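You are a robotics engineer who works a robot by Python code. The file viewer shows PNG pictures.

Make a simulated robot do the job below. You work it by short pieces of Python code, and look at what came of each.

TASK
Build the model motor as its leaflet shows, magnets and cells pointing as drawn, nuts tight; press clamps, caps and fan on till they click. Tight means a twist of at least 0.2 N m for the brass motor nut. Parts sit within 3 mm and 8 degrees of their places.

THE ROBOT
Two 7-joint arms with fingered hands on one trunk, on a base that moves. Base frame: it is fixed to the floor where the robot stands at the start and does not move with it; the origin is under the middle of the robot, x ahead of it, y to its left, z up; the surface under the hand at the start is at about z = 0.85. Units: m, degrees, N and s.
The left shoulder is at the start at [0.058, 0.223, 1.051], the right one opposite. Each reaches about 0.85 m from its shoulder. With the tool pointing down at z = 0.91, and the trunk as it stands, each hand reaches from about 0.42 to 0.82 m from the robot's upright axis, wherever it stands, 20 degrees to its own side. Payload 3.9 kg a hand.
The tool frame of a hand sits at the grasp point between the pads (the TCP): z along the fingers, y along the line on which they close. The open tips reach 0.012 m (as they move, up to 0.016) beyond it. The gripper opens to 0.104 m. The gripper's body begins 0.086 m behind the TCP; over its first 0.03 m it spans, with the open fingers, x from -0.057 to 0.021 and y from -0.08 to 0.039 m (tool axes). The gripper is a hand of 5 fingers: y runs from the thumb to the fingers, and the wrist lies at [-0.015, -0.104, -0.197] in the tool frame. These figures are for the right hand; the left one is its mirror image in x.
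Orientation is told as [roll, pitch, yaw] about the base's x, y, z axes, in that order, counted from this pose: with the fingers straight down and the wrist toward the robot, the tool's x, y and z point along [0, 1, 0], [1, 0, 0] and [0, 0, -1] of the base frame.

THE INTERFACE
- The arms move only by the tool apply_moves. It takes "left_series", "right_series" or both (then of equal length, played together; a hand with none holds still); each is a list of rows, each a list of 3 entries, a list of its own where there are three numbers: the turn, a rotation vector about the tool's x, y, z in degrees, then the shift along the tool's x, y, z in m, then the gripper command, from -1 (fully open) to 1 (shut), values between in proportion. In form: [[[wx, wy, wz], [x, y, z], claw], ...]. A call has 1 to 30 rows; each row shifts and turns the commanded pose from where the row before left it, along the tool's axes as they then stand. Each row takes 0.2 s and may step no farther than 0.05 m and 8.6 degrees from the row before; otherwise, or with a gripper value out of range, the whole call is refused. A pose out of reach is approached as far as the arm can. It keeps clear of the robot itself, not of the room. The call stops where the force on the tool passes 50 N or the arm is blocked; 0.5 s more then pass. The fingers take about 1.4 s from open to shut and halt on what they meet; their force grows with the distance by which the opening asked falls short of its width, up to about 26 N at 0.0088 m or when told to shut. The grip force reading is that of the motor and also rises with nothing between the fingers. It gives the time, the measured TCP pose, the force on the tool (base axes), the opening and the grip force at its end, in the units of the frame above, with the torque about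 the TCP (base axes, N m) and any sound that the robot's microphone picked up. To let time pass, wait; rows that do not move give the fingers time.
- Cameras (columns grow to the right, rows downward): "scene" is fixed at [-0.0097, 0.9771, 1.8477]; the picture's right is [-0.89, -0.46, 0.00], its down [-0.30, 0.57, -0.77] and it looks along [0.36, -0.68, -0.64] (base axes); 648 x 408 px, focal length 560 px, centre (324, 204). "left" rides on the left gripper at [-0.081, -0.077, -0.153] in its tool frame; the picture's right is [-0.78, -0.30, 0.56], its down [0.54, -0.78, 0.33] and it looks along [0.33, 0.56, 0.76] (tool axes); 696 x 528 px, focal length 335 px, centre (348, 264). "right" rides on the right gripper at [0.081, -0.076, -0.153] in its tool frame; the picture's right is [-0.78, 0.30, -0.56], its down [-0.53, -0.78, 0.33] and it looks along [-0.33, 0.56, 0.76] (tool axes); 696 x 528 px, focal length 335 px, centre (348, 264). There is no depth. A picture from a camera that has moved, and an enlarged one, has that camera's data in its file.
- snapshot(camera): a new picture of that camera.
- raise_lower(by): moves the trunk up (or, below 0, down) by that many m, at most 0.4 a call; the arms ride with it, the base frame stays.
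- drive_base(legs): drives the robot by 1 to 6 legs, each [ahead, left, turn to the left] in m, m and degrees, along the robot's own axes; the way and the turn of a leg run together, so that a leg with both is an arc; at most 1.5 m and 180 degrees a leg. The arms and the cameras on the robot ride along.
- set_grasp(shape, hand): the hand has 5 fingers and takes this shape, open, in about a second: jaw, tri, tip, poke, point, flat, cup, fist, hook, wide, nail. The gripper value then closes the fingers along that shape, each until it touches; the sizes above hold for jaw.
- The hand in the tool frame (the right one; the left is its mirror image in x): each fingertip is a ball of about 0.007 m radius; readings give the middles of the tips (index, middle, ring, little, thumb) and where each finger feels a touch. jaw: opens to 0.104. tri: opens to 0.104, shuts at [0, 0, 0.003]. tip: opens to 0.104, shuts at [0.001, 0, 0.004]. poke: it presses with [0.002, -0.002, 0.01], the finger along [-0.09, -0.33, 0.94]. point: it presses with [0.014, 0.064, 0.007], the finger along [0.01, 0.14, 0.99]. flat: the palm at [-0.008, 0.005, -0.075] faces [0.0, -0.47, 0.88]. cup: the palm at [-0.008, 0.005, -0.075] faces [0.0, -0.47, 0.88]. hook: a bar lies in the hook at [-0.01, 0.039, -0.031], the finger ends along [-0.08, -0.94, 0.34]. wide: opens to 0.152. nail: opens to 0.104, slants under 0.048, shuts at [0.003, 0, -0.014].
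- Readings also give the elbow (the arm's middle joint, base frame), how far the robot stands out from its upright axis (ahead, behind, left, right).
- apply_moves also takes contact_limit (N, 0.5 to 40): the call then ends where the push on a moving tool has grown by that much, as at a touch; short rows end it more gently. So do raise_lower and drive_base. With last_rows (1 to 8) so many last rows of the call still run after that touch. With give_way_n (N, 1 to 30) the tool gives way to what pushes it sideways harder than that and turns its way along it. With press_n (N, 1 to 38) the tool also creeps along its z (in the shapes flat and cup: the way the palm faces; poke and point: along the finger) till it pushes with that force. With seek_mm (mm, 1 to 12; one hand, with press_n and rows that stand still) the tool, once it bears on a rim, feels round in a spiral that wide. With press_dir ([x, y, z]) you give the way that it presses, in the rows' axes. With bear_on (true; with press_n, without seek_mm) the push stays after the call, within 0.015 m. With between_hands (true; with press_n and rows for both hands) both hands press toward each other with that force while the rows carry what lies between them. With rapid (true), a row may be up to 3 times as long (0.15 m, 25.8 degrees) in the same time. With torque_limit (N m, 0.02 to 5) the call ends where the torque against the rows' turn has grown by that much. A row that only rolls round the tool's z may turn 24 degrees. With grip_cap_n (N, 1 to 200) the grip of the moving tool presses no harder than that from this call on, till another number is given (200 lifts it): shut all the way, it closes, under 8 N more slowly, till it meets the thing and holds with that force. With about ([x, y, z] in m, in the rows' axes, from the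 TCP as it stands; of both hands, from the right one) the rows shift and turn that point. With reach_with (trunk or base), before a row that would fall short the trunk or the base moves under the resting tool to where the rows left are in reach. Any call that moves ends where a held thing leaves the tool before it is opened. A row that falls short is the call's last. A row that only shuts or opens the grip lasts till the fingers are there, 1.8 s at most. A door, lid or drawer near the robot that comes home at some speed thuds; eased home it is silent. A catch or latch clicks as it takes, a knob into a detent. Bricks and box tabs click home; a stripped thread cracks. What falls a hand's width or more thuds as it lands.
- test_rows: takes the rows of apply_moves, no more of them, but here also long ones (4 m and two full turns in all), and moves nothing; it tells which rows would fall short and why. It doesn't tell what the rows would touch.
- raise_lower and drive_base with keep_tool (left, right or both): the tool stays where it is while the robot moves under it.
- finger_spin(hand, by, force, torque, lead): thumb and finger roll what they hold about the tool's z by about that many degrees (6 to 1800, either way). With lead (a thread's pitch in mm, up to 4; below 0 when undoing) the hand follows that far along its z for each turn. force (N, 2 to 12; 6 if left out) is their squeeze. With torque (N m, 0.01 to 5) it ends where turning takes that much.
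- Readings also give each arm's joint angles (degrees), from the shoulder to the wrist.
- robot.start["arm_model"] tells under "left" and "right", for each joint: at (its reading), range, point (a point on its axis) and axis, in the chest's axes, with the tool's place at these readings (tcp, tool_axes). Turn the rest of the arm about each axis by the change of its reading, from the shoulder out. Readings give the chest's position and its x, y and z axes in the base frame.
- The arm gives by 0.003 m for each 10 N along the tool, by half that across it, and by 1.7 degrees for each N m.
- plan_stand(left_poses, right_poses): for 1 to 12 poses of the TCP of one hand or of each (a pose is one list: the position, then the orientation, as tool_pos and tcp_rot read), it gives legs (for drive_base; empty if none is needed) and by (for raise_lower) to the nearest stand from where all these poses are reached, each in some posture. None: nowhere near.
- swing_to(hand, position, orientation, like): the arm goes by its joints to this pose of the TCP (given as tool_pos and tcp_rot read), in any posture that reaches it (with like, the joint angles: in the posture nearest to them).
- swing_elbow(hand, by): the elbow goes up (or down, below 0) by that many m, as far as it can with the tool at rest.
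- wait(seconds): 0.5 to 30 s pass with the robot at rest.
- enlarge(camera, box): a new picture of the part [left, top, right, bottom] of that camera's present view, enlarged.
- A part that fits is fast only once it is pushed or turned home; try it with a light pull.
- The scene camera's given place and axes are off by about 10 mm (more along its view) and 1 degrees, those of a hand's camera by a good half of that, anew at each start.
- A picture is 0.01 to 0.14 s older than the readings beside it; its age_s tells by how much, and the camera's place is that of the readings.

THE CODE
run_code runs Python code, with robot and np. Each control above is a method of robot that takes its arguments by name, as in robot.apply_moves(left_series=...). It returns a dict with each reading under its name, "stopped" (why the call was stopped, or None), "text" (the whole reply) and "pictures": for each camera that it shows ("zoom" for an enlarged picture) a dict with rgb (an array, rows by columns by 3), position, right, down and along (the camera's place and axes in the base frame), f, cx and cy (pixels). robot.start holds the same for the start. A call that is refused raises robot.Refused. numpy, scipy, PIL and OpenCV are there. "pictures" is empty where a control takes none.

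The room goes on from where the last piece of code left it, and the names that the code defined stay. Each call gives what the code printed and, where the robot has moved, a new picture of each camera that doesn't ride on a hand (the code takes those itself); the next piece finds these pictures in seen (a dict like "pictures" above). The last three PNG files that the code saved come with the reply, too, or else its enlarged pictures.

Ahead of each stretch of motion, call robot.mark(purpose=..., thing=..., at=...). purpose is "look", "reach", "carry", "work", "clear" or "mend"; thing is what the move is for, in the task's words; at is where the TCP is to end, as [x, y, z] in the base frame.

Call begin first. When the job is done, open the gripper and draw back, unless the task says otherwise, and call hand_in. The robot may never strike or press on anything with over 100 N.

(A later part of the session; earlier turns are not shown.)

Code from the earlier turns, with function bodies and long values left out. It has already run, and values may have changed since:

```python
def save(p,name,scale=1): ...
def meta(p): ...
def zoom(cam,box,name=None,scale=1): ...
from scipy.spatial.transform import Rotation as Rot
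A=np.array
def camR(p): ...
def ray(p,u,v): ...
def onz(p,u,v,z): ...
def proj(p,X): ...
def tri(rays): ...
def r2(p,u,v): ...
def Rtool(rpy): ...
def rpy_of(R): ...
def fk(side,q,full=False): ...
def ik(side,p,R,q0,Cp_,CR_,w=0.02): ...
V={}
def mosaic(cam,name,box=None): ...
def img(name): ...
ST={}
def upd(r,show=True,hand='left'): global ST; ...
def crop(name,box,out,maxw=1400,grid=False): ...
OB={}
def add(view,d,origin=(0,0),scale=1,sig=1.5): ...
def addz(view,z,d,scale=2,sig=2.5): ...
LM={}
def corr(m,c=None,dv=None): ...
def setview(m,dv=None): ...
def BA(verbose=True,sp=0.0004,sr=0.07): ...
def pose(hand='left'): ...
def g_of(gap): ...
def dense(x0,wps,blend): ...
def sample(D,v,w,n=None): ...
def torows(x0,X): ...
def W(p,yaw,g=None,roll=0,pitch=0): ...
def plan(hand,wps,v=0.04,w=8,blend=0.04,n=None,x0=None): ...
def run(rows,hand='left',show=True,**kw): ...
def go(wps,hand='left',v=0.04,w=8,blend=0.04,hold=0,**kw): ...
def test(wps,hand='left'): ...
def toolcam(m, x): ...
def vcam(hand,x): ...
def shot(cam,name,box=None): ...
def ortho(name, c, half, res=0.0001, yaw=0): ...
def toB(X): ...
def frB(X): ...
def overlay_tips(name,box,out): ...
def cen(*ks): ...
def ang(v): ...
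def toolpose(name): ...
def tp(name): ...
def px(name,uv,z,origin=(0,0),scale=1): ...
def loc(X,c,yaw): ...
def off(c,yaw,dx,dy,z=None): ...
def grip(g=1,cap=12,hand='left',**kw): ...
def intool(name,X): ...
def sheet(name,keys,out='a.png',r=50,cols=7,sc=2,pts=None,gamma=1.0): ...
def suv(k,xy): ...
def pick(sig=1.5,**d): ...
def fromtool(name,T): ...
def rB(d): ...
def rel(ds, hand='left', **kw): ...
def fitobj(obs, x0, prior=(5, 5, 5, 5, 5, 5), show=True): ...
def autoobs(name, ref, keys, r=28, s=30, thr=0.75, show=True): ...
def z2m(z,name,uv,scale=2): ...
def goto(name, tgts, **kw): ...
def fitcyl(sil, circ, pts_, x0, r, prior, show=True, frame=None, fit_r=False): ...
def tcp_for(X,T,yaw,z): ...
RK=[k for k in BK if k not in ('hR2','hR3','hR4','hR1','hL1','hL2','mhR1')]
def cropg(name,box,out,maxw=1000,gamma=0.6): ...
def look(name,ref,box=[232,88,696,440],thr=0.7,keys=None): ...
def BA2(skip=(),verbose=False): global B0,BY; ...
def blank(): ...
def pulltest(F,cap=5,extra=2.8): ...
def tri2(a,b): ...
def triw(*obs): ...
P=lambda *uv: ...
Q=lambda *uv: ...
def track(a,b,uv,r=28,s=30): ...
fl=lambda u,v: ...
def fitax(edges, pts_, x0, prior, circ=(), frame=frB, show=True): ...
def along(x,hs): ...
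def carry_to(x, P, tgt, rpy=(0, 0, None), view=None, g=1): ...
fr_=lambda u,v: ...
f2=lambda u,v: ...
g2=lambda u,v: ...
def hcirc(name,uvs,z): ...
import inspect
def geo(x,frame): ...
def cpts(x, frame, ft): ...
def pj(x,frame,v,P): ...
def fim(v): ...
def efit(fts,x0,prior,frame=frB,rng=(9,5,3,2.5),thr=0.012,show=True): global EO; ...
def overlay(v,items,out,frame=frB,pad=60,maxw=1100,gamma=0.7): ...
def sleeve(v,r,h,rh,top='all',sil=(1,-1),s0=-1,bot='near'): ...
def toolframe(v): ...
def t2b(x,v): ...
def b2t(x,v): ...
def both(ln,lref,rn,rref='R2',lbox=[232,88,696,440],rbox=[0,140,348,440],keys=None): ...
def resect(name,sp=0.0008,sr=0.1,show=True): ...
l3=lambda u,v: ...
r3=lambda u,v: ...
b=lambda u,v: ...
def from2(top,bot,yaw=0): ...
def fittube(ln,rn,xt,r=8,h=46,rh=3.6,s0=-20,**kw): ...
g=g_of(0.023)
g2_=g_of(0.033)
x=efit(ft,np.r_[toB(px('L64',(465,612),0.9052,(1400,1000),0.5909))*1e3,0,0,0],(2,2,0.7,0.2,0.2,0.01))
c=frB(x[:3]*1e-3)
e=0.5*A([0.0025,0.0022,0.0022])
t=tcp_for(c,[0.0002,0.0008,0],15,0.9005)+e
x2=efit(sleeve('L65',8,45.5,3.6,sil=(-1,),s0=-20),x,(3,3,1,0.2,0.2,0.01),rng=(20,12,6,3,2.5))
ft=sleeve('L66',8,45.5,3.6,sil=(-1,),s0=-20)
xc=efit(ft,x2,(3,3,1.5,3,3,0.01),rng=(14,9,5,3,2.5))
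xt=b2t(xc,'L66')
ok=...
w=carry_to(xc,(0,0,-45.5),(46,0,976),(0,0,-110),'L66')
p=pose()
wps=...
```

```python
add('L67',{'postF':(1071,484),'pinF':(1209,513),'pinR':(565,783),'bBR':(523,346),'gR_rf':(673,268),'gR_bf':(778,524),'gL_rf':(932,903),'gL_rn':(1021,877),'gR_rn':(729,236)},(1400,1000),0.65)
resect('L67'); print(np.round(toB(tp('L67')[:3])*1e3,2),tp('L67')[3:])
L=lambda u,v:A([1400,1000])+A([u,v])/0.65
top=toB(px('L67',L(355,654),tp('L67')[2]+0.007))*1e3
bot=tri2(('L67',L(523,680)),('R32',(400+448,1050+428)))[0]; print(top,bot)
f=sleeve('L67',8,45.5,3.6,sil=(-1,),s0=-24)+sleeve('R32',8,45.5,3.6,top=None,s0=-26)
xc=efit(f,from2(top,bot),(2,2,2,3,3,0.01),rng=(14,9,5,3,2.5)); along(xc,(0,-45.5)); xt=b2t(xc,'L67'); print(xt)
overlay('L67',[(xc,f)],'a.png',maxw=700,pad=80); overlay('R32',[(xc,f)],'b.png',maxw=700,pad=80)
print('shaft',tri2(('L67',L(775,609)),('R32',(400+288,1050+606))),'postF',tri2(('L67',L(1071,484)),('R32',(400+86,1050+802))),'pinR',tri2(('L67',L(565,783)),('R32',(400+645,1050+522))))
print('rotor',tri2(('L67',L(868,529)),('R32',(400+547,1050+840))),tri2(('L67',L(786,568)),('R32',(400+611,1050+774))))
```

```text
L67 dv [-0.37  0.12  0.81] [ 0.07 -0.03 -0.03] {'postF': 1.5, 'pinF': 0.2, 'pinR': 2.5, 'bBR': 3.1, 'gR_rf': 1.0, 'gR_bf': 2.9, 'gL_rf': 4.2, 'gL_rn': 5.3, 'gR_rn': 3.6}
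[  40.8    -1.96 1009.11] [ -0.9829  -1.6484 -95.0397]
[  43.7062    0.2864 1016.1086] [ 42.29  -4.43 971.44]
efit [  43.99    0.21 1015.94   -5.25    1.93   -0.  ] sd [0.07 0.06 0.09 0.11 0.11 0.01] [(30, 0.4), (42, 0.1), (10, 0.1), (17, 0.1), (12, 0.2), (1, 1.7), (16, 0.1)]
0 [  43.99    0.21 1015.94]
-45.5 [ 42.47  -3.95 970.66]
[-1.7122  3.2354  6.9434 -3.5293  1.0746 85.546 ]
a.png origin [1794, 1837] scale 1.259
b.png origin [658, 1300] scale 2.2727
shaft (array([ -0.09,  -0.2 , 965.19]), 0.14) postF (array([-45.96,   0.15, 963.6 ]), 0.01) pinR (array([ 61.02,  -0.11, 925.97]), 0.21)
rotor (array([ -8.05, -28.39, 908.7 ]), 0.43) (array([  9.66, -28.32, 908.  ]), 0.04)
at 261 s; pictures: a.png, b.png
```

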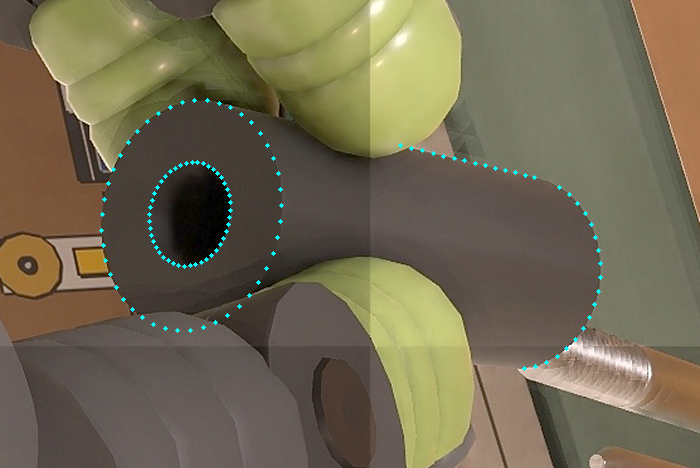

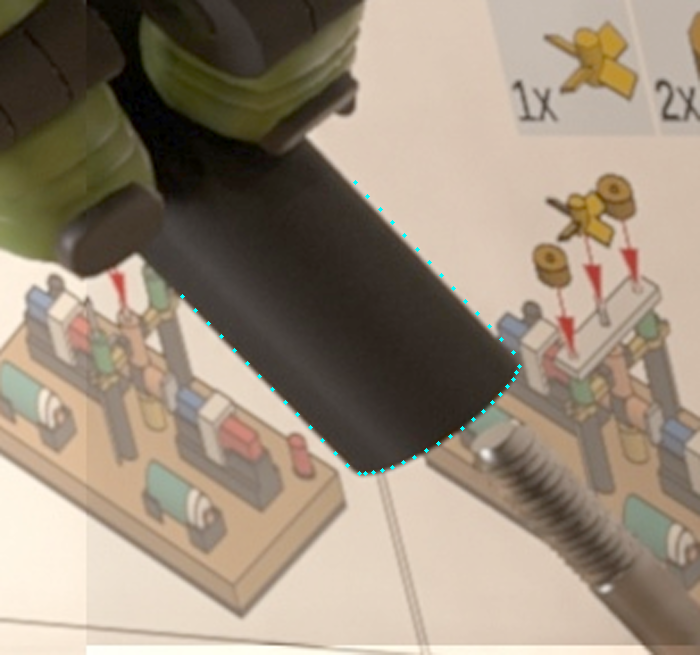

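```python
w=carry_to(xc,(0,0,-45.5),(46.05,0,968.0),(0,0,None),'L67'); e=0.5*A([-0.0055,0,-0.0052]); w[:3]=list(A(w[:3])+e); print(np.round(w,4)); test([w])
r=go([w],v=0.004,w=1.5,hold=1)
both('L68','L67','R33')
xc,f=fittube('L68','R33',xt,h=45.5,s0=-26); print(b2t(xc,'L68'))
overlay('L68',[(xc,f)],'a.png',maxw=700,pad=120); overlay('R33',[(xc,f)],'b.png',maxw=700,pad=80)
```

```text
[  0.5651  -0.3449   1.0045   1.232    3.3819 -95.054    1.    ]
every row is in reach
left fingertips at the last pose, as now bent (base frame): [[0.558, -0.349, 1.003], [0.574, -0.355, 1.002], [0.59, -0.345, 1.069], [0.602, -0.344, 1.075], [0.568, -0.33, 1.004]]
t=262.0 stop=None pos=[0.5658, -0.3431, 1.0075] rot=[1.2, 3.6, -95.0] F=[0.1, -0.3, 0.5] T=[0.02, 0.03, 0.0] gap=0.0088 grip=3.1 q=[114.2, 2.6, -86.4, 42.2, 120.5, -79.7, -46.9]
   > left_touch: [[-0.0035, 0.0034, 0.0028], [0.007, 0.0059, 0.004], -, -, [0.0014, -0.0085, 0.0035]]
   > left joints allow a turn about the tool's z of: [10.0, -120.0]
L68 dv [-1.52  0.14 -0.09] [ 0.19 -0.06  0.03] {'pinF': 1.4, 'postF': 3.6, 'bBR': 0.4, 'gL_rn': 3.8, 'gR_bf': 1.8, 'gR_rf': 4.9}
tool [  41.02    0.4  1007.06] [  1.18   3.81 -95.  ]
efit [  43.68    1.21 1014.77    3.06    0.28    0.1 ] sd [0.07 0.05 0.09 0.1  0.1  0.01] [(37, 0.3), (43, 0.1), (13, 0.1), (18, 0.1), (13, 0.2), (4, 1.7), (18, 0.1)]
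0 [  43.68    1.21 1014.77]
-45.5 [ 43.46   3.64 969.34]
[-1.1029  2.8757  7.5994 -0.8249  1.1527 85.5406]
a.png origin [1752, 1788] scale 1.0903
b.png origin [650, 1303] scale 2.3026
at 262 s; pictures: scene, a.png, b.png
```

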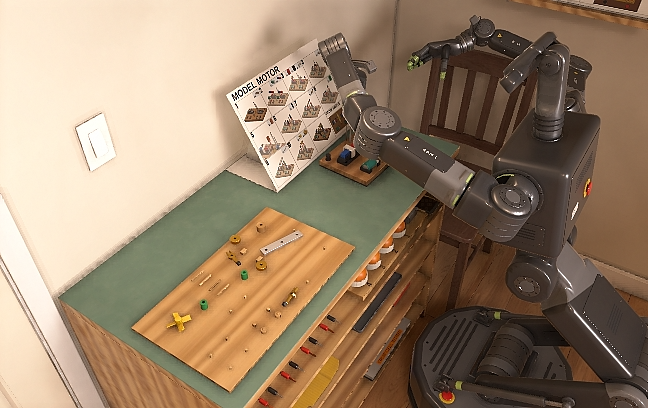

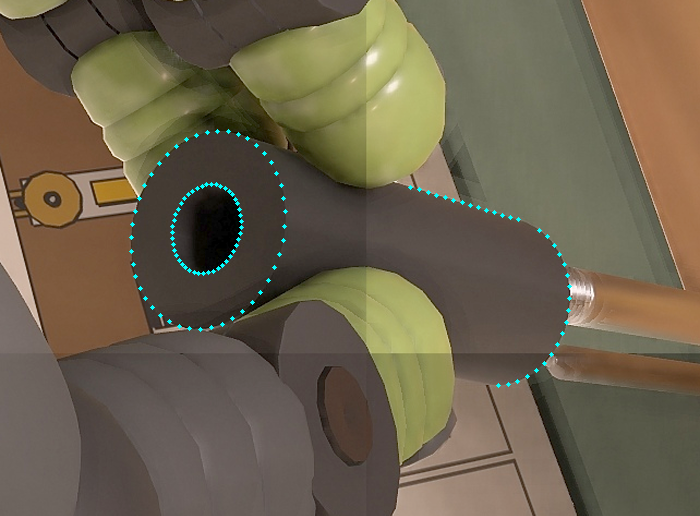

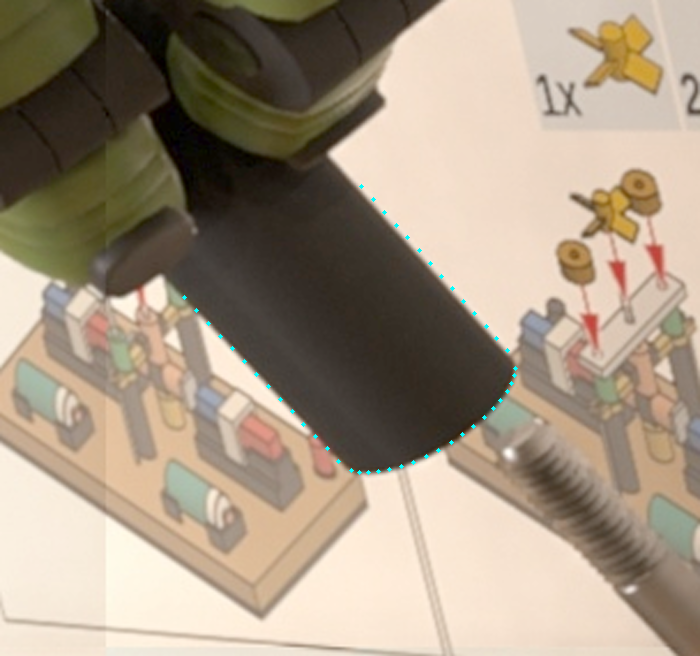

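```python
xt=b2t(xc,'L68')
w=carry_to(xc,(0,0,-45.5),(46.05,0,966.0),(0,0,None),'L68'); print(np.round(w,4))
r=go([w],v=0.004,w=1.5,hold=1)
both('L69','L67','R34')
xc,f=fittube('L69','R34',xt,h=45.5,s0=-26,rng=(14,9,5,3,2.5)); print(b2t(xc,'L69'))
overlay('L69',[(xc,f)],'a.png',maxw=700,pad=120); overlay('R34',[(xc,f)],'b.png',maxw=700,pad=80)
```

```text
[  0.5679  -0.3451   1.0043   1.2373   0.527  -94.9913   1.    ]
t=263.1 stop=None pos=[0.568, -0.3466, 1.0044] rot=[1.7, 0.4, -95.0] F=[-0.9, -0.3, -0.6] T=[0.01, -0.03, -0.03] gap=0.0088 grip=2.8 q=[112.7, 4.5, -85.0, 44.9, 120.6, -76.8, -47.0]
   > left_touch: [[-0.0031, 0.004, 0.0028], [0.0076, 0.0056, 0.0038], -, -, [0.0013, -0.0083, 0.004]]
   > left joints allow a turn about the tool's z of: [10.0, -130.0]
L69 dv [-0.71 -0.32  0.58] [ 0.23 -0.01 -0.03] {'pinF': 0.9, 'postF': 3.3, 'bBR': 3.0, 'gL_rf': 3.5, 'gL_rn': 5.8, 'gR_bf': 2.5, 'gR_rf': 0.4, 'gR_rn': 3.5}
tool [  43.24   -1.99 1004.44] [  1.58   0.66 -94.97]
efit [  46.08   -0.94 1011.76    0.03   -0.23    0.12] sd [0.08 0.06 0.1  0.1  0.11 0.01] [(33, 0.5), (43, 0.1), (14, 0.1), (19, 0.2), (10, 0.2), (3, 1.6), (16, 0.2)]
0 [  46.08   -0.94 1011.76]
-45.5 [ 46.27  -0.92 966.26]
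[-0.902   3.1199  7.2244 -0.7533  1.2962 85.5387]
a.png origin [1752, 1788] scale 1.0903
b.png origin [684, 1307] scale 2.3026
at 263 s; pictures: scene, a.png, b.png
```

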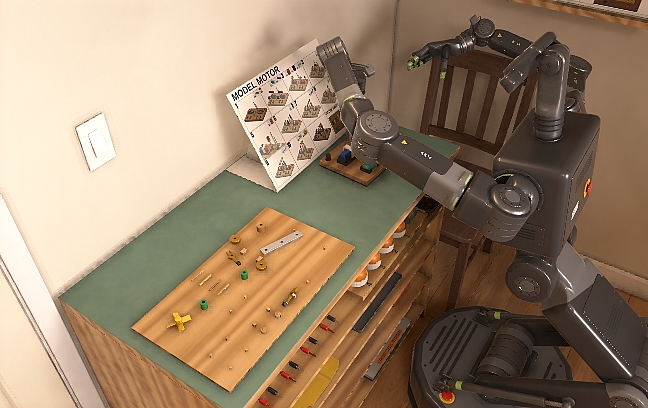

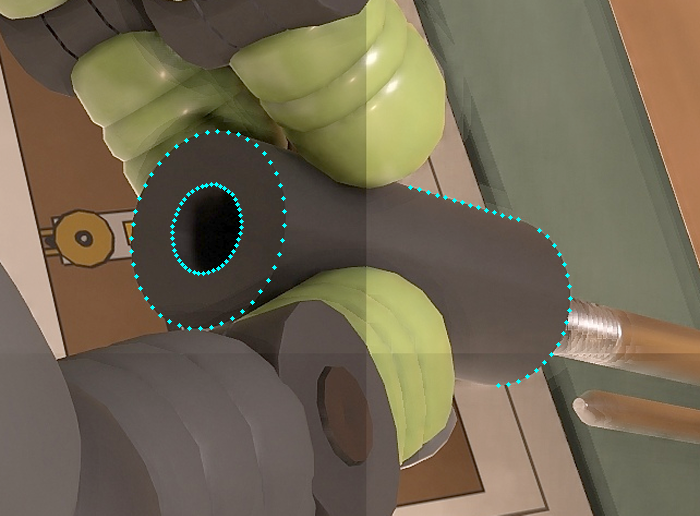

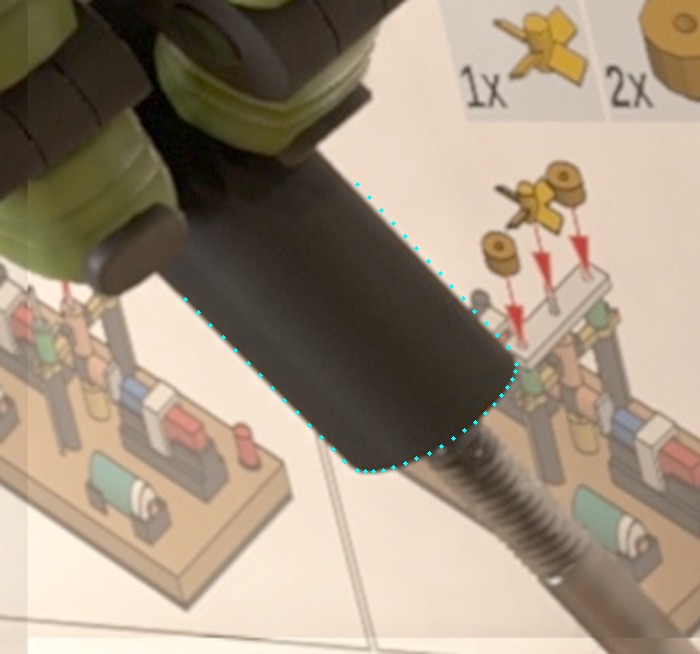

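```python
r=rel([(-0.2,0.8,-1.2),(-0.2,0.8,-9)],v=0.002,blend=0.0003,contact_limit=3.5)
both('L70','L67','R35')
xc,f=fittube('L70','R35',b2t(xc,'L69'),h=45.5,s0=-26,rng=(14,9,5,3,2.5)); xt=b2t(xc,'L70'); print(xt)
bt=xc[:3]+Rot.from_euler('xyz',xc[3:6],degrees=True).apply([0,0,-45.5])
if not r['stopped'] and bt[2]<961 and abs(bt[0]-46)<1.3 and abs(bt[1])<1.3:
    r=rel([(46.05-xc[0],-xc[1],-20),(46.05-xc[0],-xc[1],875.5-bt[2])],v=0.005,contact_limit=4)
    if not r['stopped']: r=rel([(0,0,-6)],v=0.0015,contact_limit=3)
shot('left','L71',[232,88,696,440]); shot('right','R36',[0,230,348,440])
cropg('L71',(1500,1300,2900,2600),'a.png',900,0.7)
cropg('R36',(600,1400,1400,2200),'b.png',900,0.7)
```

```text
t=264.9 stop=None pos=[0.5697, -0.3445, 0.9949] rot=[1.7, 0.4, -95.0] F=[0.4, 0.2, -0.6] T=[-0.02, 0.01, 0.02] gap=0.0088 grip=3.3 q=[113.4, 5.3, -87.8, 46.2, 123.0, -75.2, -47.4]
   > left_touch: [[-0.0029, 0.0042, 0.0025], [0.0068, 0.0062, 0.0044], -, -, [0.001, -0.0079, 0.0029]]
   > left joints allow a turn about the tool's z of: [10.0, -130.0]
L70 dv [ 0.58 -0.71  1.52] [ 0.05 -0.02  0.02] {'pinF': 1.0, 'postF': 1.8, 'bBR': 5.9, 'gL_rf': 3.9, 'gL_rn': 5.4, 'gR_bf': 3.0, 'gR_rf': 2.2, 'gR_rn': 4.0}
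tool [ 44.12  -0.27 995.28] [  1.68   0.55 -95.01]
efit [  47.25    0.69 1002.3    -0.23    0.33    0.08] sd [0.09 0.06 0.11 0.11 0.12 0.01] [(34, 0.9), (41, 0.2), (13, 0.1), (17, 0.2), (13, 0.2), (6, 1.1), (15, 0.3)]
0 [  47.25    0.69 1002.3 ]
-45.5 [ 46.99   0.51 956.8 ]
[-0.7709  3.4011  6.9167 -0.9067  1.9627 85.5308]
t=269.1 stop=None pos=[0.5677, -0.3442, 0.9119] rot=[1.7, 0.4, -95.0] F=[1.9, -0.9, 1.1] T=[-0.01, -0.01, -0.02] gap=0.0069 grip=6.4 q=[105.6, 8.6, -89.9, 54.3, 119.0, -66.6, -47.2]
   > left_touch: [-, [0.0067, 0.0063, 0.0049], -, -, [0.0023, -0.0067, 0.0036]]
   > left joints allow a turn about the tool's z of: [20.0, -140.0]
t=270.6 stop=stopped in row 5 (left hand): the force on the tool changed by as much as was asked; the commanded pose now lies on the row's line, as far along as the tool got pos=[0.5676, -0.3442, 0.911] rot=[1.7, 0.4, -95.0] F=[1.5, -0.1, 0.7] T=[0.02, 0.01, -0.01] gap=0.0078 grip=4.7 q=[105.4, 8.5, -89.7, 54.2, 118.8, -66.6, -47.2]
   > left_touch: [-, [0.0076, 0.006, 0.0038], -, -, [0.0025, -0.0062, 0.0032]]
   > left joints allow a turn about the tool's z of: [20.0, -140.0]
   > stopped in row 5 (left hand): the force on the tool changed by as much as was asked; the commanded pose now lies on the row's line, as far along as the tool got
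a.png origin [1500, 1300] scale 0.6429
b.png origin [600, 1400] scale 1.125
at 271 s; pictures: scene, a.png, b.png
```

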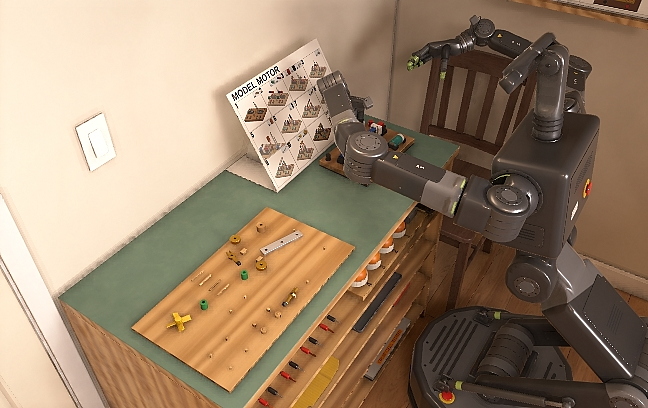

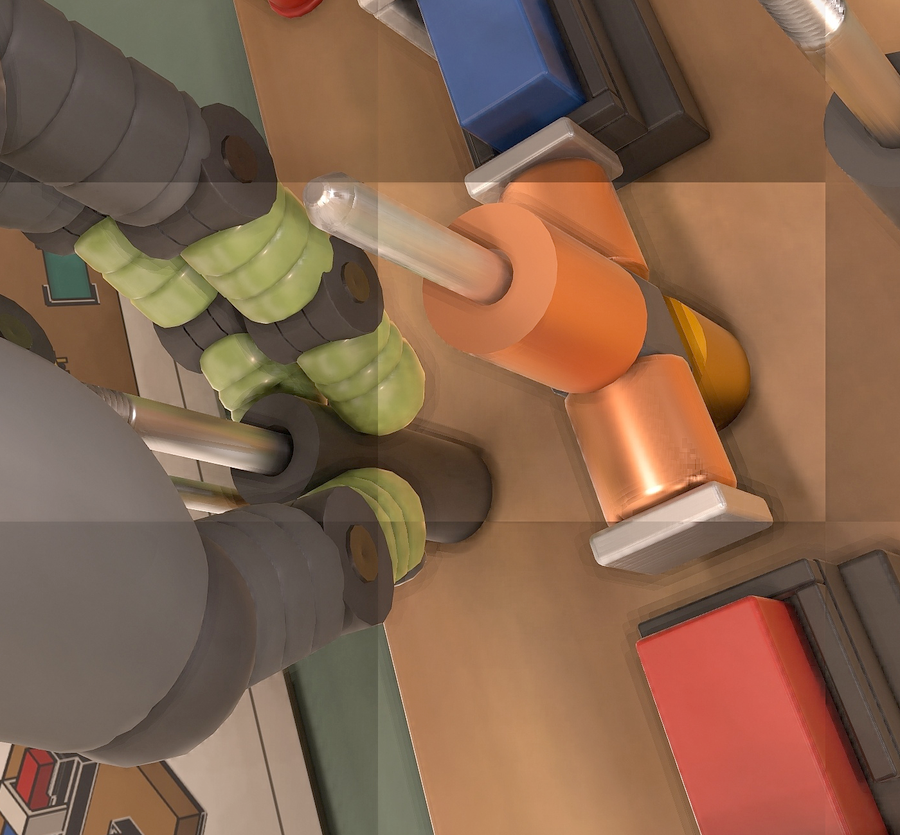

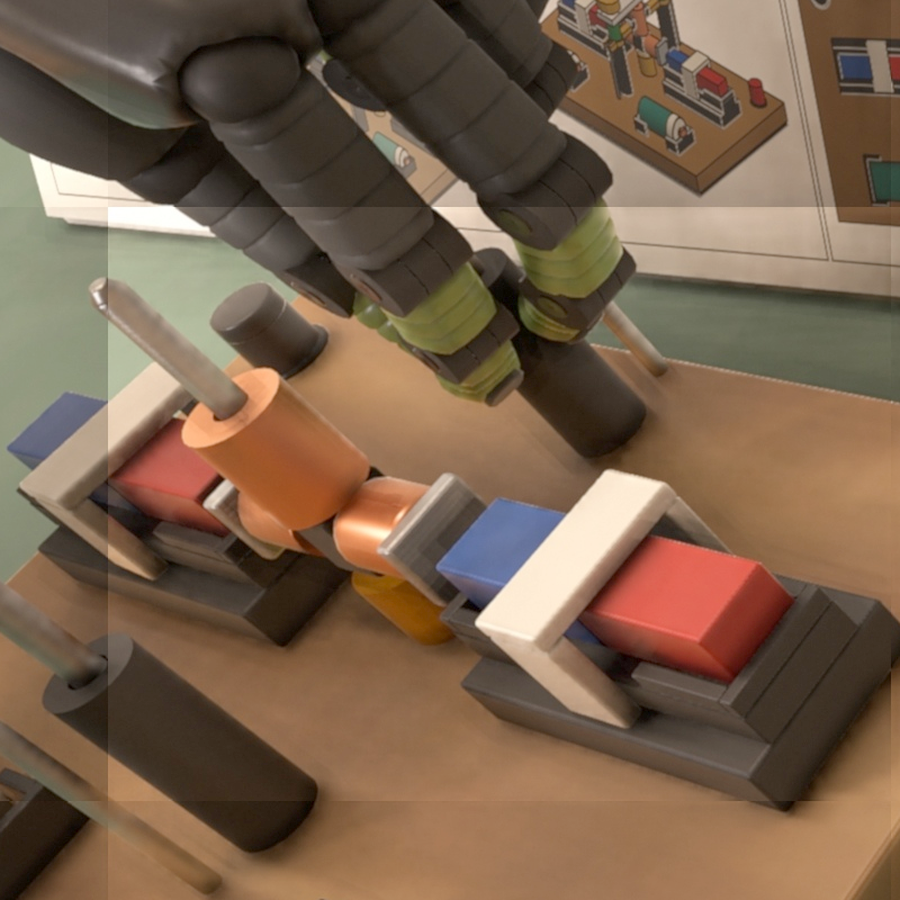

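```python
for k in ('br1','br2'):
    c=[]
    for v,m in V.items():
        if v[0] not in 'L': continue
        uv=proj(m,LM[k])[0]; d=np.linalg.norm(LM[k]-m['position']); I=img(v)
        if ((LM[k]-m['position'])@camR(m))[2]>0 and 100<uv[0]<I.shape[1]-100 and 100<uv[1]<I.shape[0]-100 and I[int(uv[1]),int(uv[0])].max()>0: c.append((round(d,2),v,uv.astype(int).tolist(),round(ang(m['position']-LM[k])),(v,k) in OB))
    print(k,sorted(c)[:14])
cropg('L53',(2050,2380,2780,2800),'a.png',1400,0.8)
print({k:[j['range'] for j in robot.start['arm_model'][k]['joints']] if 'joints' in robot.start['arm_model'][k] else list(robot.start['arm_model'][k].items())[:1] for k in ('left',)})
```

```text
br1 [(np.float64(0.19), 'L16', [3108, 1684], 170, True), (np.float64(0.2), 'L13', [2705, 1159], 172, False), (np.float64(0.23), 'L12', [2856, 1304], 170, True), (np.float64(0.26), 'L53', [2957, 719], -167, False), (np.float64(0.31), 'L39', [1710, 2465], -116, False), (np.float64(0.31), 'L40', [1710, 2465], -116, False), (np.float64(0.31), 'L42', [1718, 2457], -119, False), (np.float64(0.31), 'L43', [1710, 2454], -119, False), (np.float64(0.31), 'L8', [1906, 986], -146, True), (np.float64(0.33), 'L38', [1799, 2481], -117, False), (np.float64(0.34), 'L41', [1882, 2478], -116, False), (np.float64(0.36), 'L44', [1980, 2480], -118, False), (np.float64(0.36), 'L45', [1979, 2479], -118, False), (np.float64(0.36), 'L46', [1979, 2478], -118, False)]
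br2 [(np.float64(0.18), 'L54', [2362, 2543], -77, False), (np.float64(0.2), 'L53', [2468, 2580], -75, True), (np.float64(0.24), 'L9', [1463, 2410], -94, False), (np.float64(0.25), 'L8', [1625, 2431], -95, False), (np.float64(0.3), 'L33', [1630, 1439], -84, False), (np.float64(0.45), 'L0', [2768, 1857], -158, True), (np.float64(0.54), 'L1', [1850, 2518], -115, False)]
a.png origin [2050, 2380] scale 1.9178
{'left': [('at', [15.6, 120.63, 38.96, 118.35, 114.76, -81.27, 44.41])]}
at 271 s; pictures: a.png
```

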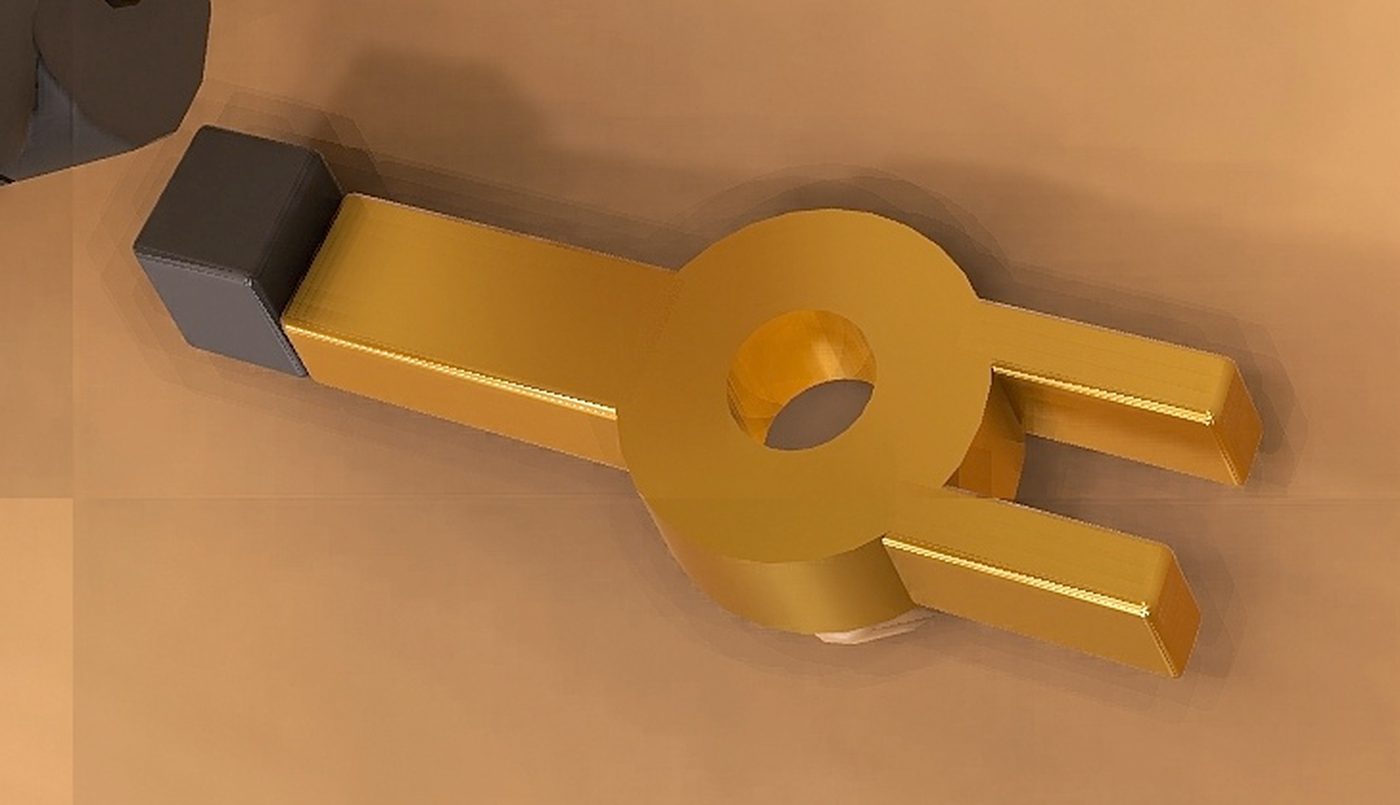

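```python
print(robot.start['arm_model']['left']['range'])
cropg('L16',(2700,1250,3500,2000),'a.png',1300,0.8)
cropg('L9',(1150,2200,1750,2640),'b.png',1200,0.8)
cropg('L0',(2620,1700,2920,2000),'c.png',1000,0.8)
```

```text
[[-66.0, 170.0], [-23.0, 147.0], [-147.0, 147.0], [2.0, 144.0], [-164.0, 164.0], [-115.0, 115.0], [-172.0, 172.0]]
a.png origin [2700, 1250] scale 1.625
b.png origin [1150, 2200] scale 2.0
c.png origin [2620, 1700] scale 3.3333
at 271 s; pictures: a.png, b.png, c.png
```

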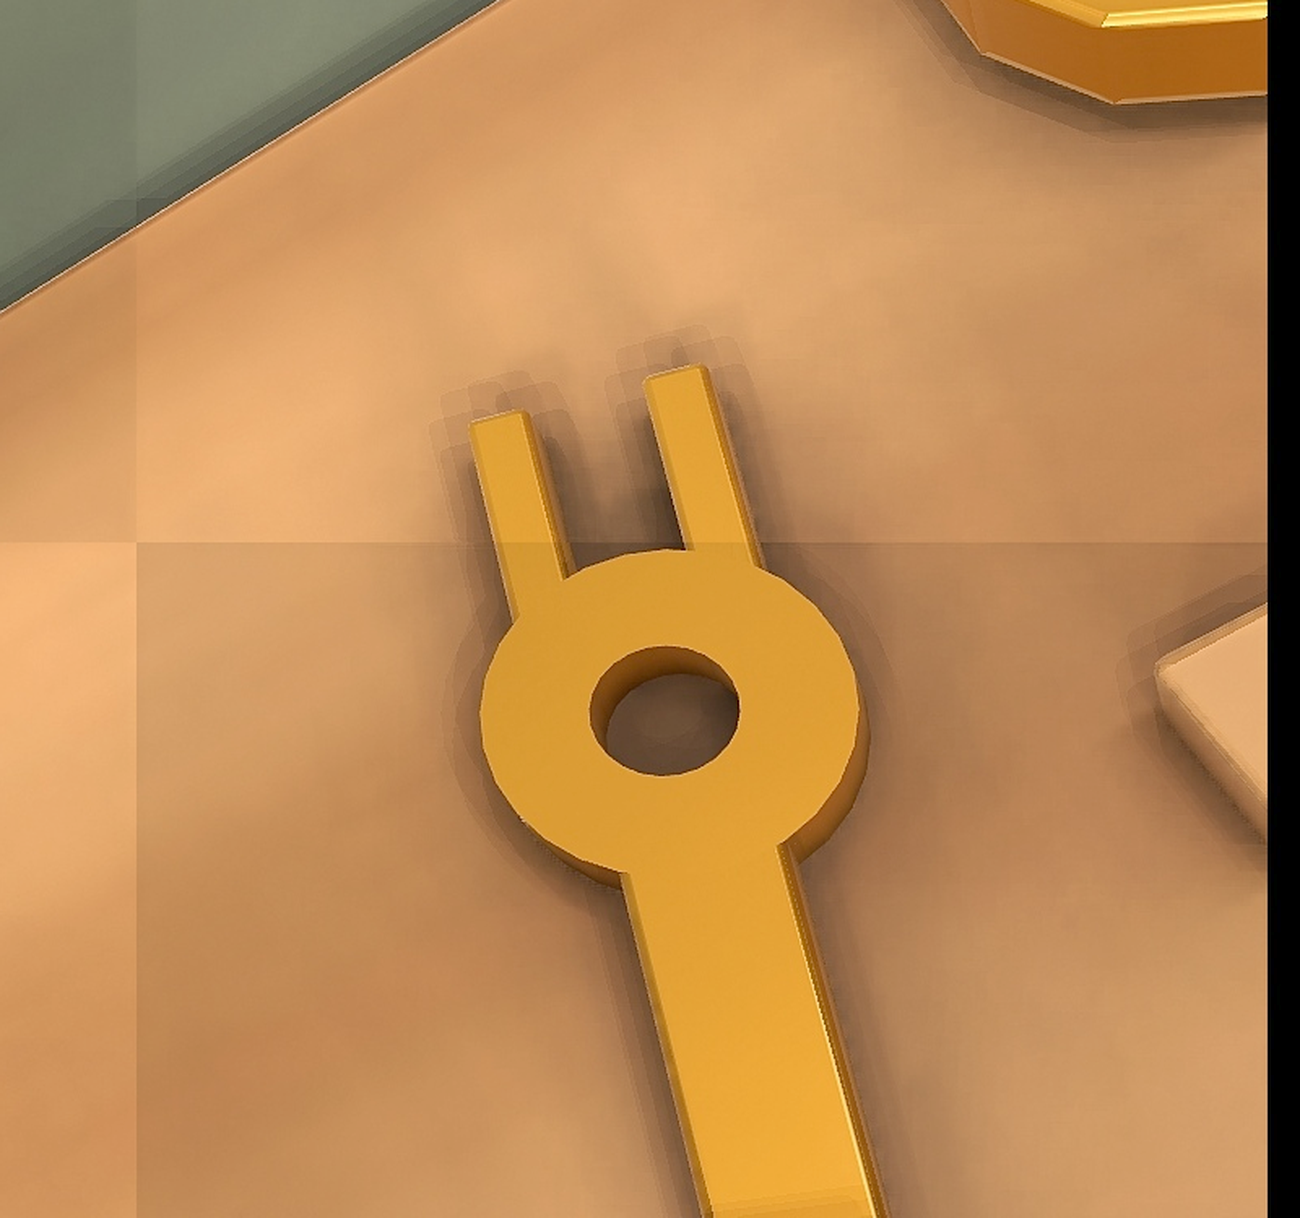

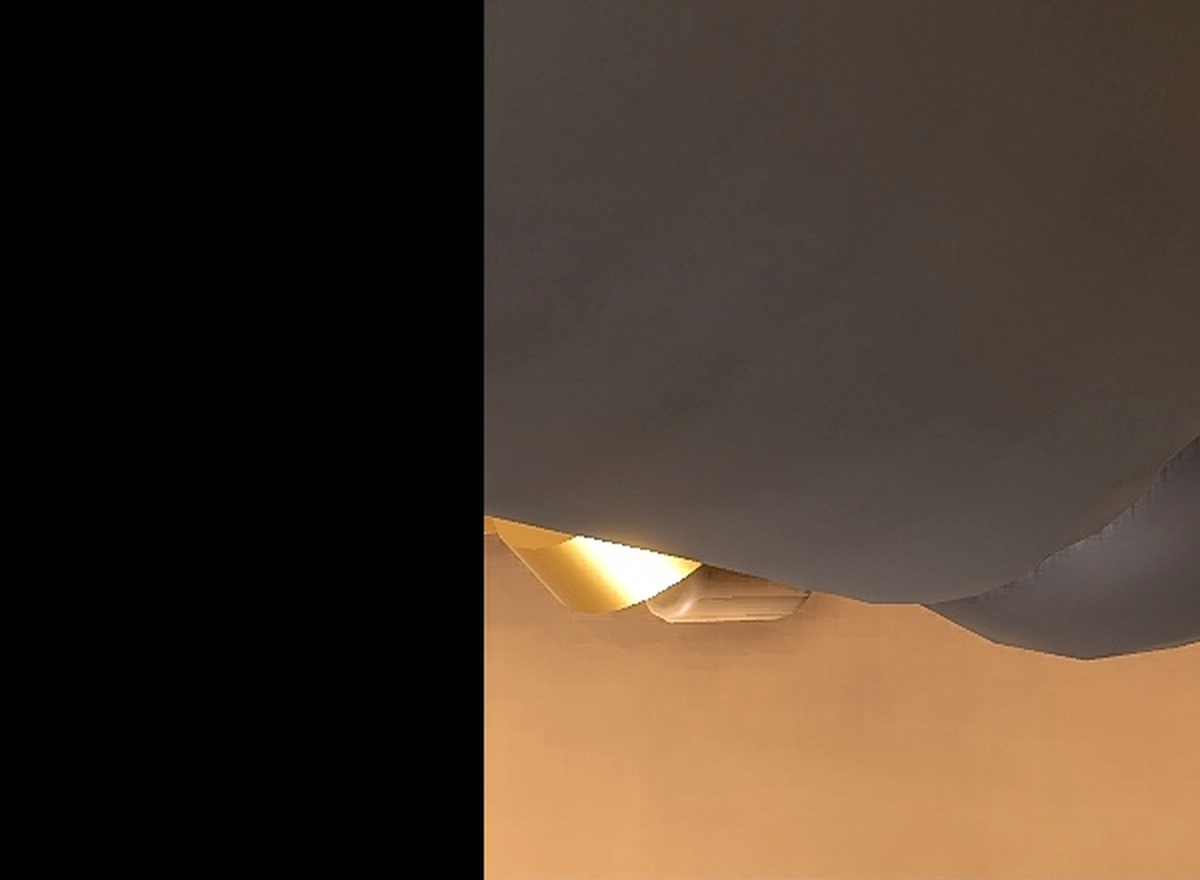

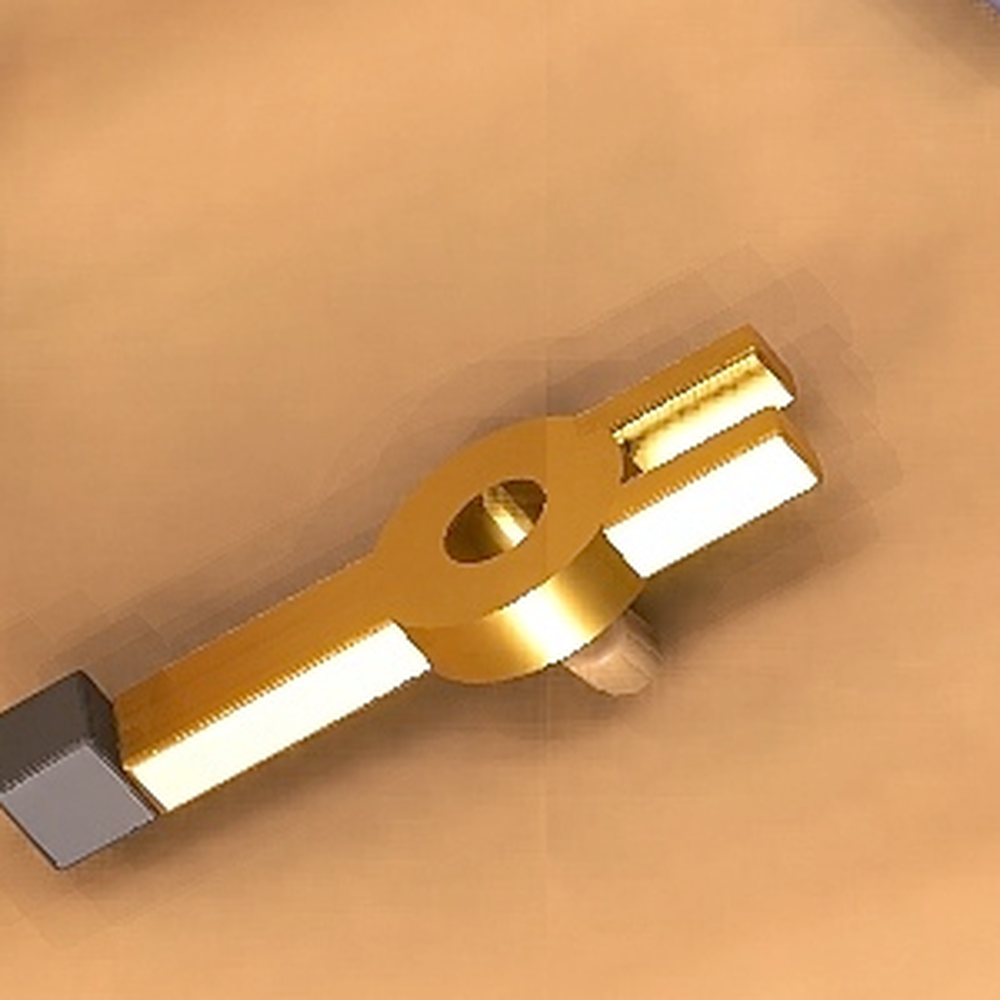

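```python
a=lambda u,v:A([2700,1250])+A([u,v])/1.625
z=0.8643
c1,r1,e1=hcirc('L16',[a(480,712),a(665,549),a(859,705),a(525,822),a(820,610),a(590,863),a(820,812)],z); c2,r2,e2=hcirc('L16',[a(589,710),a(665,645),a(740,708),a(665,776)],z); print(c1,r1,e1,c2,r2)
Pp=[px('L16',a(*p),z) for p in [(469,424),(524,409),(642,379),(703,364),(622,874),(702,1210),(787,843),(878,1210),(512,620),(565,578),(690,550),(755,565)]]
d=(Pp[5]-Pp[4])/np.linalg.norm(Pp[5]-Pp[4])+(Pp[7]-Pp[6])/np.linalg.norm(Pp[7]-Pp[6]); yaw1=ang(d); print('dir',yaw1)
print(np.round(Rot.from_euler('z',-yaw1,degrees=True).apply(A(Pp)-c1)*1e3,2))
a53=lambda u,v:A([2050,2380])+A([u,v])/1.9178; a0=lambda u,v:A([2620,1700])+A([u,v])/3.3333
for n,p,q in (('hole',(802,380),(495,521)),('farprong_end_in',(1213,420),(752,352)),('nearprong_end_out',(1147,612),(781,430)),('nearprong_bot',(1180,679),(822,478)),('arm_end_near',(284,322),(126,768)),('arm_end_far',(352,194),(110,700)),('carb_top_near_in',(250,281),(88,742)),('carb_top_far_in',(316,150),(80,670)),('carb_bot_near_out',(188,345),(62,870))):
    X,e=tri([ray(V['L53'],*a53(*p)),ray(V['L0'],*a0(*q))]); print(n,np.round(X*1e3,1),round(e[0]*1e3,2))
X,e=tri([ray(V['L9'],*(A([1150,2200])+A([668,622])/2)),ray(V['L53'],*a53(822,636))]); print('peg',X,e)
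print(px('L0',a0(627,668),0.859),px('L0',a0(600,640),0.8655))
```

```text
[0.6265 0.221  0.8643] 0.009005054444276052 [ 0.01  0.01 -0.03  0.   -0.01 -0.02  0.05] [0.6265 0.221  0.8643] 0.003592599620203304
dir 154.7379138792842
[[-18.62  -6.17   0.  ]
 [-18.7   -3.27   0.  ]
 [-18.74   2.79   0.  ]
 [-18.73   5.84   0.  ]
 [  8.26  -3.75   0.  ]
 [ 25.87  -3.65   0.  ]
 [  8.18   4.06   0.  ]
 [ 26.95   3.96   0.  ]
 [ -6.74  -6.23   0.  ]
 [ -8.45  -3.19   0.  ]
 [ -8.46   3.03   0.  ]
 [ -6.85   5.83   0.  ]]
hole [434.8 261.7 868.5] 0.07
farprong_end_in [436.7 243.  867.5] 0.03
nearprong_end_out [429.5 243.4 873.6] 0.08
nearprong_bot [426.8 243.1 870.3] 0.04
arm_end_near [432.3 289.6 868.2] 0.07
arm_end_far [438.3 289.4 863.3] 0.08
carb_top_near_in [434.1 290.4 870.6] 0.02
carb_top_far_in [440.2 289.8 866.2] 0.18
carb_bot_near_out [429.7 297.1 864.7] 0.16
peg [0.4246 0.2611 0.8655] [0.00042154254113263665, 0.00042154254113260315]
[0.4258 0.2604 0.859 ] [0.426  0.26   0.8655]
at 271 s; pictures: none, as the robot has not moved
```

```python
idf=lambda X:A(X)
def brush(v,ring='all',arm=True,prong=True,hole=True):
    f=[('c',v,0,3.6,'all')] if hole else []
    if ring: f+=[('c',v,0,9,ring)]
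    if arm: f+=[('l',v,(11,s*3.9,0),(27,s*3.9,0)) for s in (1,-1)]
    if prong: f+=[('l',v,(-10,s*y,0),(-18,s*y,0)) for s in (1,-1) for y in (3.1,5.9)]
    return f
pp=[('L53',(0,0,0),a53(802,380)),('L0',(0,0,0),a0(495,521)),('L53',(-18.8,-3.1,0),a53(1213,420)),('L0',(-18.8,-3.1,0),a0(752,352)),('L53',(-18.8,5.9,0),a53(1147,612)),('L0',(-18.8,5.9,0),a0(781,430)),('L53',(28,3.9,0),a53(284,322)),('L0',(28,3.9,0),a0(126,768)),('L53',(28,-3.9,0),a53(352,194)),('L0',(28,-3.9,0),a0(110,700)),('L53',(-18.8,5.9,-5),a53(1180,679)),('L0',(-18.8,5.9,-5),a0(822,478))]
xb2=fitax([],pp,[434.8,261.7,868.5,35,5,90],[3,3,3,20,20,20],frame=idf)[:6]
c,R=geo(xb2,idf); print(np.round(R,3))
for n,X in dict(ct=[434.1,290.4,870.6],cb=[429.7,297.1,864.7],peg=[426,260.2,865.5]).items(): print(n,np.round((A(X)-xb2[:3])@R,1))
for P in [(0,9,0),(0,9,-5),(0,-9,0),(0,-9,-5),(36,-4,-5),(-19,-6,-5)]: print(P,np.round(xb2[:3]+R@A(P),1))
g=g_of(0.03); p=pose(); up=list(p[:3]+[0,0,0.08])+list(p[3:])+[g]
print('br1 @65'); test([up,W([0.55,0,1.0],-15,g),W([0.6265,0.221,0.9],65,g),W([0.6265,0.221,0.868],65,g),W([0.6265,0.221,0.92],65,g),W([0.55,0,1.0],-15,g),W(frB([-0.046,0,0.985]),-99.5,g),W(frB([-0.046,0,0.927]),-99.5,g)])
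print('br1 @-115'); test([up,W([0.6265,0.221,0.9],-115,g),W([0.6265,0.221,0.868],-115,g)])
```

```text
ax [434.74 261.76 868.3   37.41   5.62  88.77   0.  ] sd [0.05 0.1  0.25 1.01 0.3  0.13 1.  ] res [ 1.   1.3 -0.2  0.7 -0.7 -0.6 -0.1 -1.8 -0.4 -1.6 -1.4 -0.6 -1.   0.4 -1.2  1.2  0.4 -1.5  0.5 -0.3  1.4  1.9  0.5  1.6]
[[ 0.021 -0.793  0.609]
 [ 0.995  0.076  0.065]
 [-0.098  0.605  0.791]]
ct [28.3  4.1  3.3]
cb [35.4  4.5 -3.6]
peg [-1.5  5.1 -7.6]
(0, 9, 0) [427.6 262.5 873.7]
(0, 9, -5) [424.6 262.1 869.8]
(0, -9, 0) [441.9 261.1 862.9]
(0, -9, -5) [438.8 260.8 858.9]
(36, -4, -5) [435.6 297.  858.4]
(-19, -6, -5) [436.  242.1 862.6]
br1 @65
every row is in reach
left fingertips at the last pose, as now bent (base frame): [[0.472, -0.333, 0.924], [0.488, -0.342, 0.922], [0.507, -0.329, 0.989], [0.519, -0.329, 0.995], [0.483, -0.317, 0.923]]
br1 @-115
left hand would fall short: row 2, 3 (row 2: joint 4, 6 at its end (1 is at the shoulder); short by 0.145 m and 5.0 degrees; no clear posture reaches the last pose from here; it does with the base 0.071 m ahead and 0.071 to the left and the trunk moved by -0.15; with reach_with the robot looks for a place from which the rows are in reach)
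left fingertips at the last pose, as now bent (base frame): [[0.619, 0.219, 0.865], [0.632, 0.206, 0.863], [0.653, 0.214, 0.93], [0.665, 0.211, 0.936], [0.634, 0.232, 0.865]]
at 271 s; pictures: scene
```

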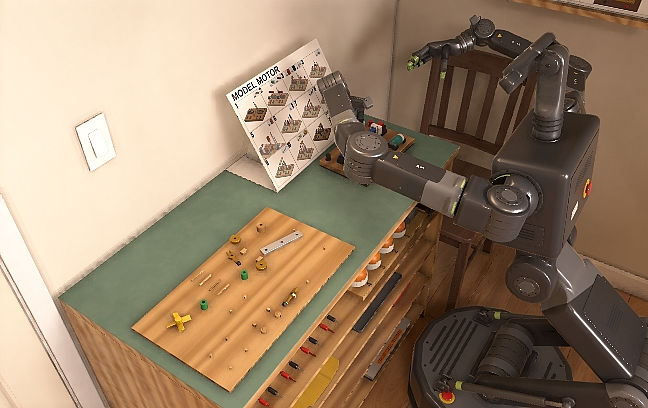

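```python
print('br2 @179'); test([up,W([0.50,-0.1,1.0],-10,g),W([0.46,0.1,0.98],90,g),W([0.45,0.26,0.9],179,g),W([0.46,0.26,0.868],179,g)])
print('back'); test([W([0.46,0.26,1.0],30,g)][:0]+[up,W([0.50,-0.1,1.0],-10,g),W([0.46,0.1,0.98],90,g),W([0.45,0.26,0.9],179,g),W([0.46,0.1,0.98],90,g),W([0.50,-0.1,1.0],-10,g),W(frB([0.046,0,0.985]),-99.5,g)])
print('rear @80'); test([up,W(frB([0.0,0.05,1.0]),0,g),W(frB([0.046,0,0.985]),80.5,g)]); test([up,W(frB([0.0,0.05,1.0]),0,g),W(frB([0.046,0,0.93]),80.5,g)])
print('front @80'); test([up,W(frB([0.0,0.05,1.0]),0,g),W(frB([-0.046,0,0.985]),80.5,g),W(frB([-0.046,0,0.927]),80.5,g)])
for v,cc in (('L53',(0.46,0.265)),):
    im=ortho('L53',A([0.47,0.26,0.861]),0.075,res=0.00015)
    print(type(im))
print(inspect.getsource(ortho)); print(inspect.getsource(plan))
```

```text
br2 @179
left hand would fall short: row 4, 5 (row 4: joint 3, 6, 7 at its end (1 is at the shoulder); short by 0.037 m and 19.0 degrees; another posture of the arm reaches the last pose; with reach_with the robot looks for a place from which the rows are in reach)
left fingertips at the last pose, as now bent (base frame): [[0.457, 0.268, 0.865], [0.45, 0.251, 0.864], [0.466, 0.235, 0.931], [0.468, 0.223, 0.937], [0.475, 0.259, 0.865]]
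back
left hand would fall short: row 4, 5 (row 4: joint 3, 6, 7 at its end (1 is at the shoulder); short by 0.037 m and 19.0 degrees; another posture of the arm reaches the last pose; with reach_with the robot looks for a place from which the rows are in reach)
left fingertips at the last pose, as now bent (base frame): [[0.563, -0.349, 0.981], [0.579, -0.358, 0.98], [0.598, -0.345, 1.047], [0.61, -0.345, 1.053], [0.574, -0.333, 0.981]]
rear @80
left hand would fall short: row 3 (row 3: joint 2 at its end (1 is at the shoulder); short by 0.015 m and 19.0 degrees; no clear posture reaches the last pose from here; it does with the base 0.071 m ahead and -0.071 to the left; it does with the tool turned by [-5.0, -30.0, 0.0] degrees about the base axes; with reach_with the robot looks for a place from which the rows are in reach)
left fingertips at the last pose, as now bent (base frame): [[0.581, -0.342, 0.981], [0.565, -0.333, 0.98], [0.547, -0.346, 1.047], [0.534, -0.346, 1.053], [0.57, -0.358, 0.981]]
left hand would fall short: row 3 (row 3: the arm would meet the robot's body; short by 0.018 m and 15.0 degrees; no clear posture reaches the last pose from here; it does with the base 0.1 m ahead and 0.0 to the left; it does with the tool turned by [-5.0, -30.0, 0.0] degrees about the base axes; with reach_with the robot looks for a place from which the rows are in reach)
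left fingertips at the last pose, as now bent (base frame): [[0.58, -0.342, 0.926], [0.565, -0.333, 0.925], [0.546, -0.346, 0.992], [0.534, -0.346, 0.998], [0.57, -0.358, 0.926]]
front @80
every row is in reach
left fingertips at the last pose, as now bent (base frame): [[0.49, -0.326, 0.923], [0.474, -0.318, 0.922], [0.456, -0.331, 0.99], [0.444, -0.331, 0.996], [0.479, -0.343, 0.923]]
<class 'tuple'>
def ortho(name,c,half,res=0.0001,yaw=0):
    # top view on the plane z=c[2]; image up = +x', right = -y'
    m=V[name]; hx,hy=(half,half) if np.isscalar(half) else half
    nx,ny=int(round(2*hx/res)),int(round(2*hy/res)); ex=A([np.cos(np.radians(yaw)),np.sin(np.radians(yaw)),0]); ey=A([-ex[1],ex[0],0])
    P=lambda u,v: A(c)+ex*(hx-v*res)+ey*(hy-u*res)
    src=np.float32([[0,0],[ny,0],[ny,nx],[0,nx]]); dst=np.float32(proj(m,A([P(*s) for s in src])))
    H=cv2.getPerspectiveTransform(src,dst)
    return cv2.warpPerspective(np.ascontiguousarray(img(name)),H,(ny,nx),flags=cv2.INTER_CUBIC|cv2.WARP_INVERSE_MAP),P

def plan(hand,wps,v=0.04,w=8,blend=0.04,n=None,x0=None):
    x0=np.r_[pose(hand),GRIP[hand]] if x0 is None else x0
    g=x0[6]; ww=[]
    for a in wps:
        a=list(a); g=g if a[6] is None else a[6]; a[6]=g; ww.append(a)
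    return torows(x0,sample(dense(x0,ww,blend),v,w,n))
at 271 s; pictures: scene
```

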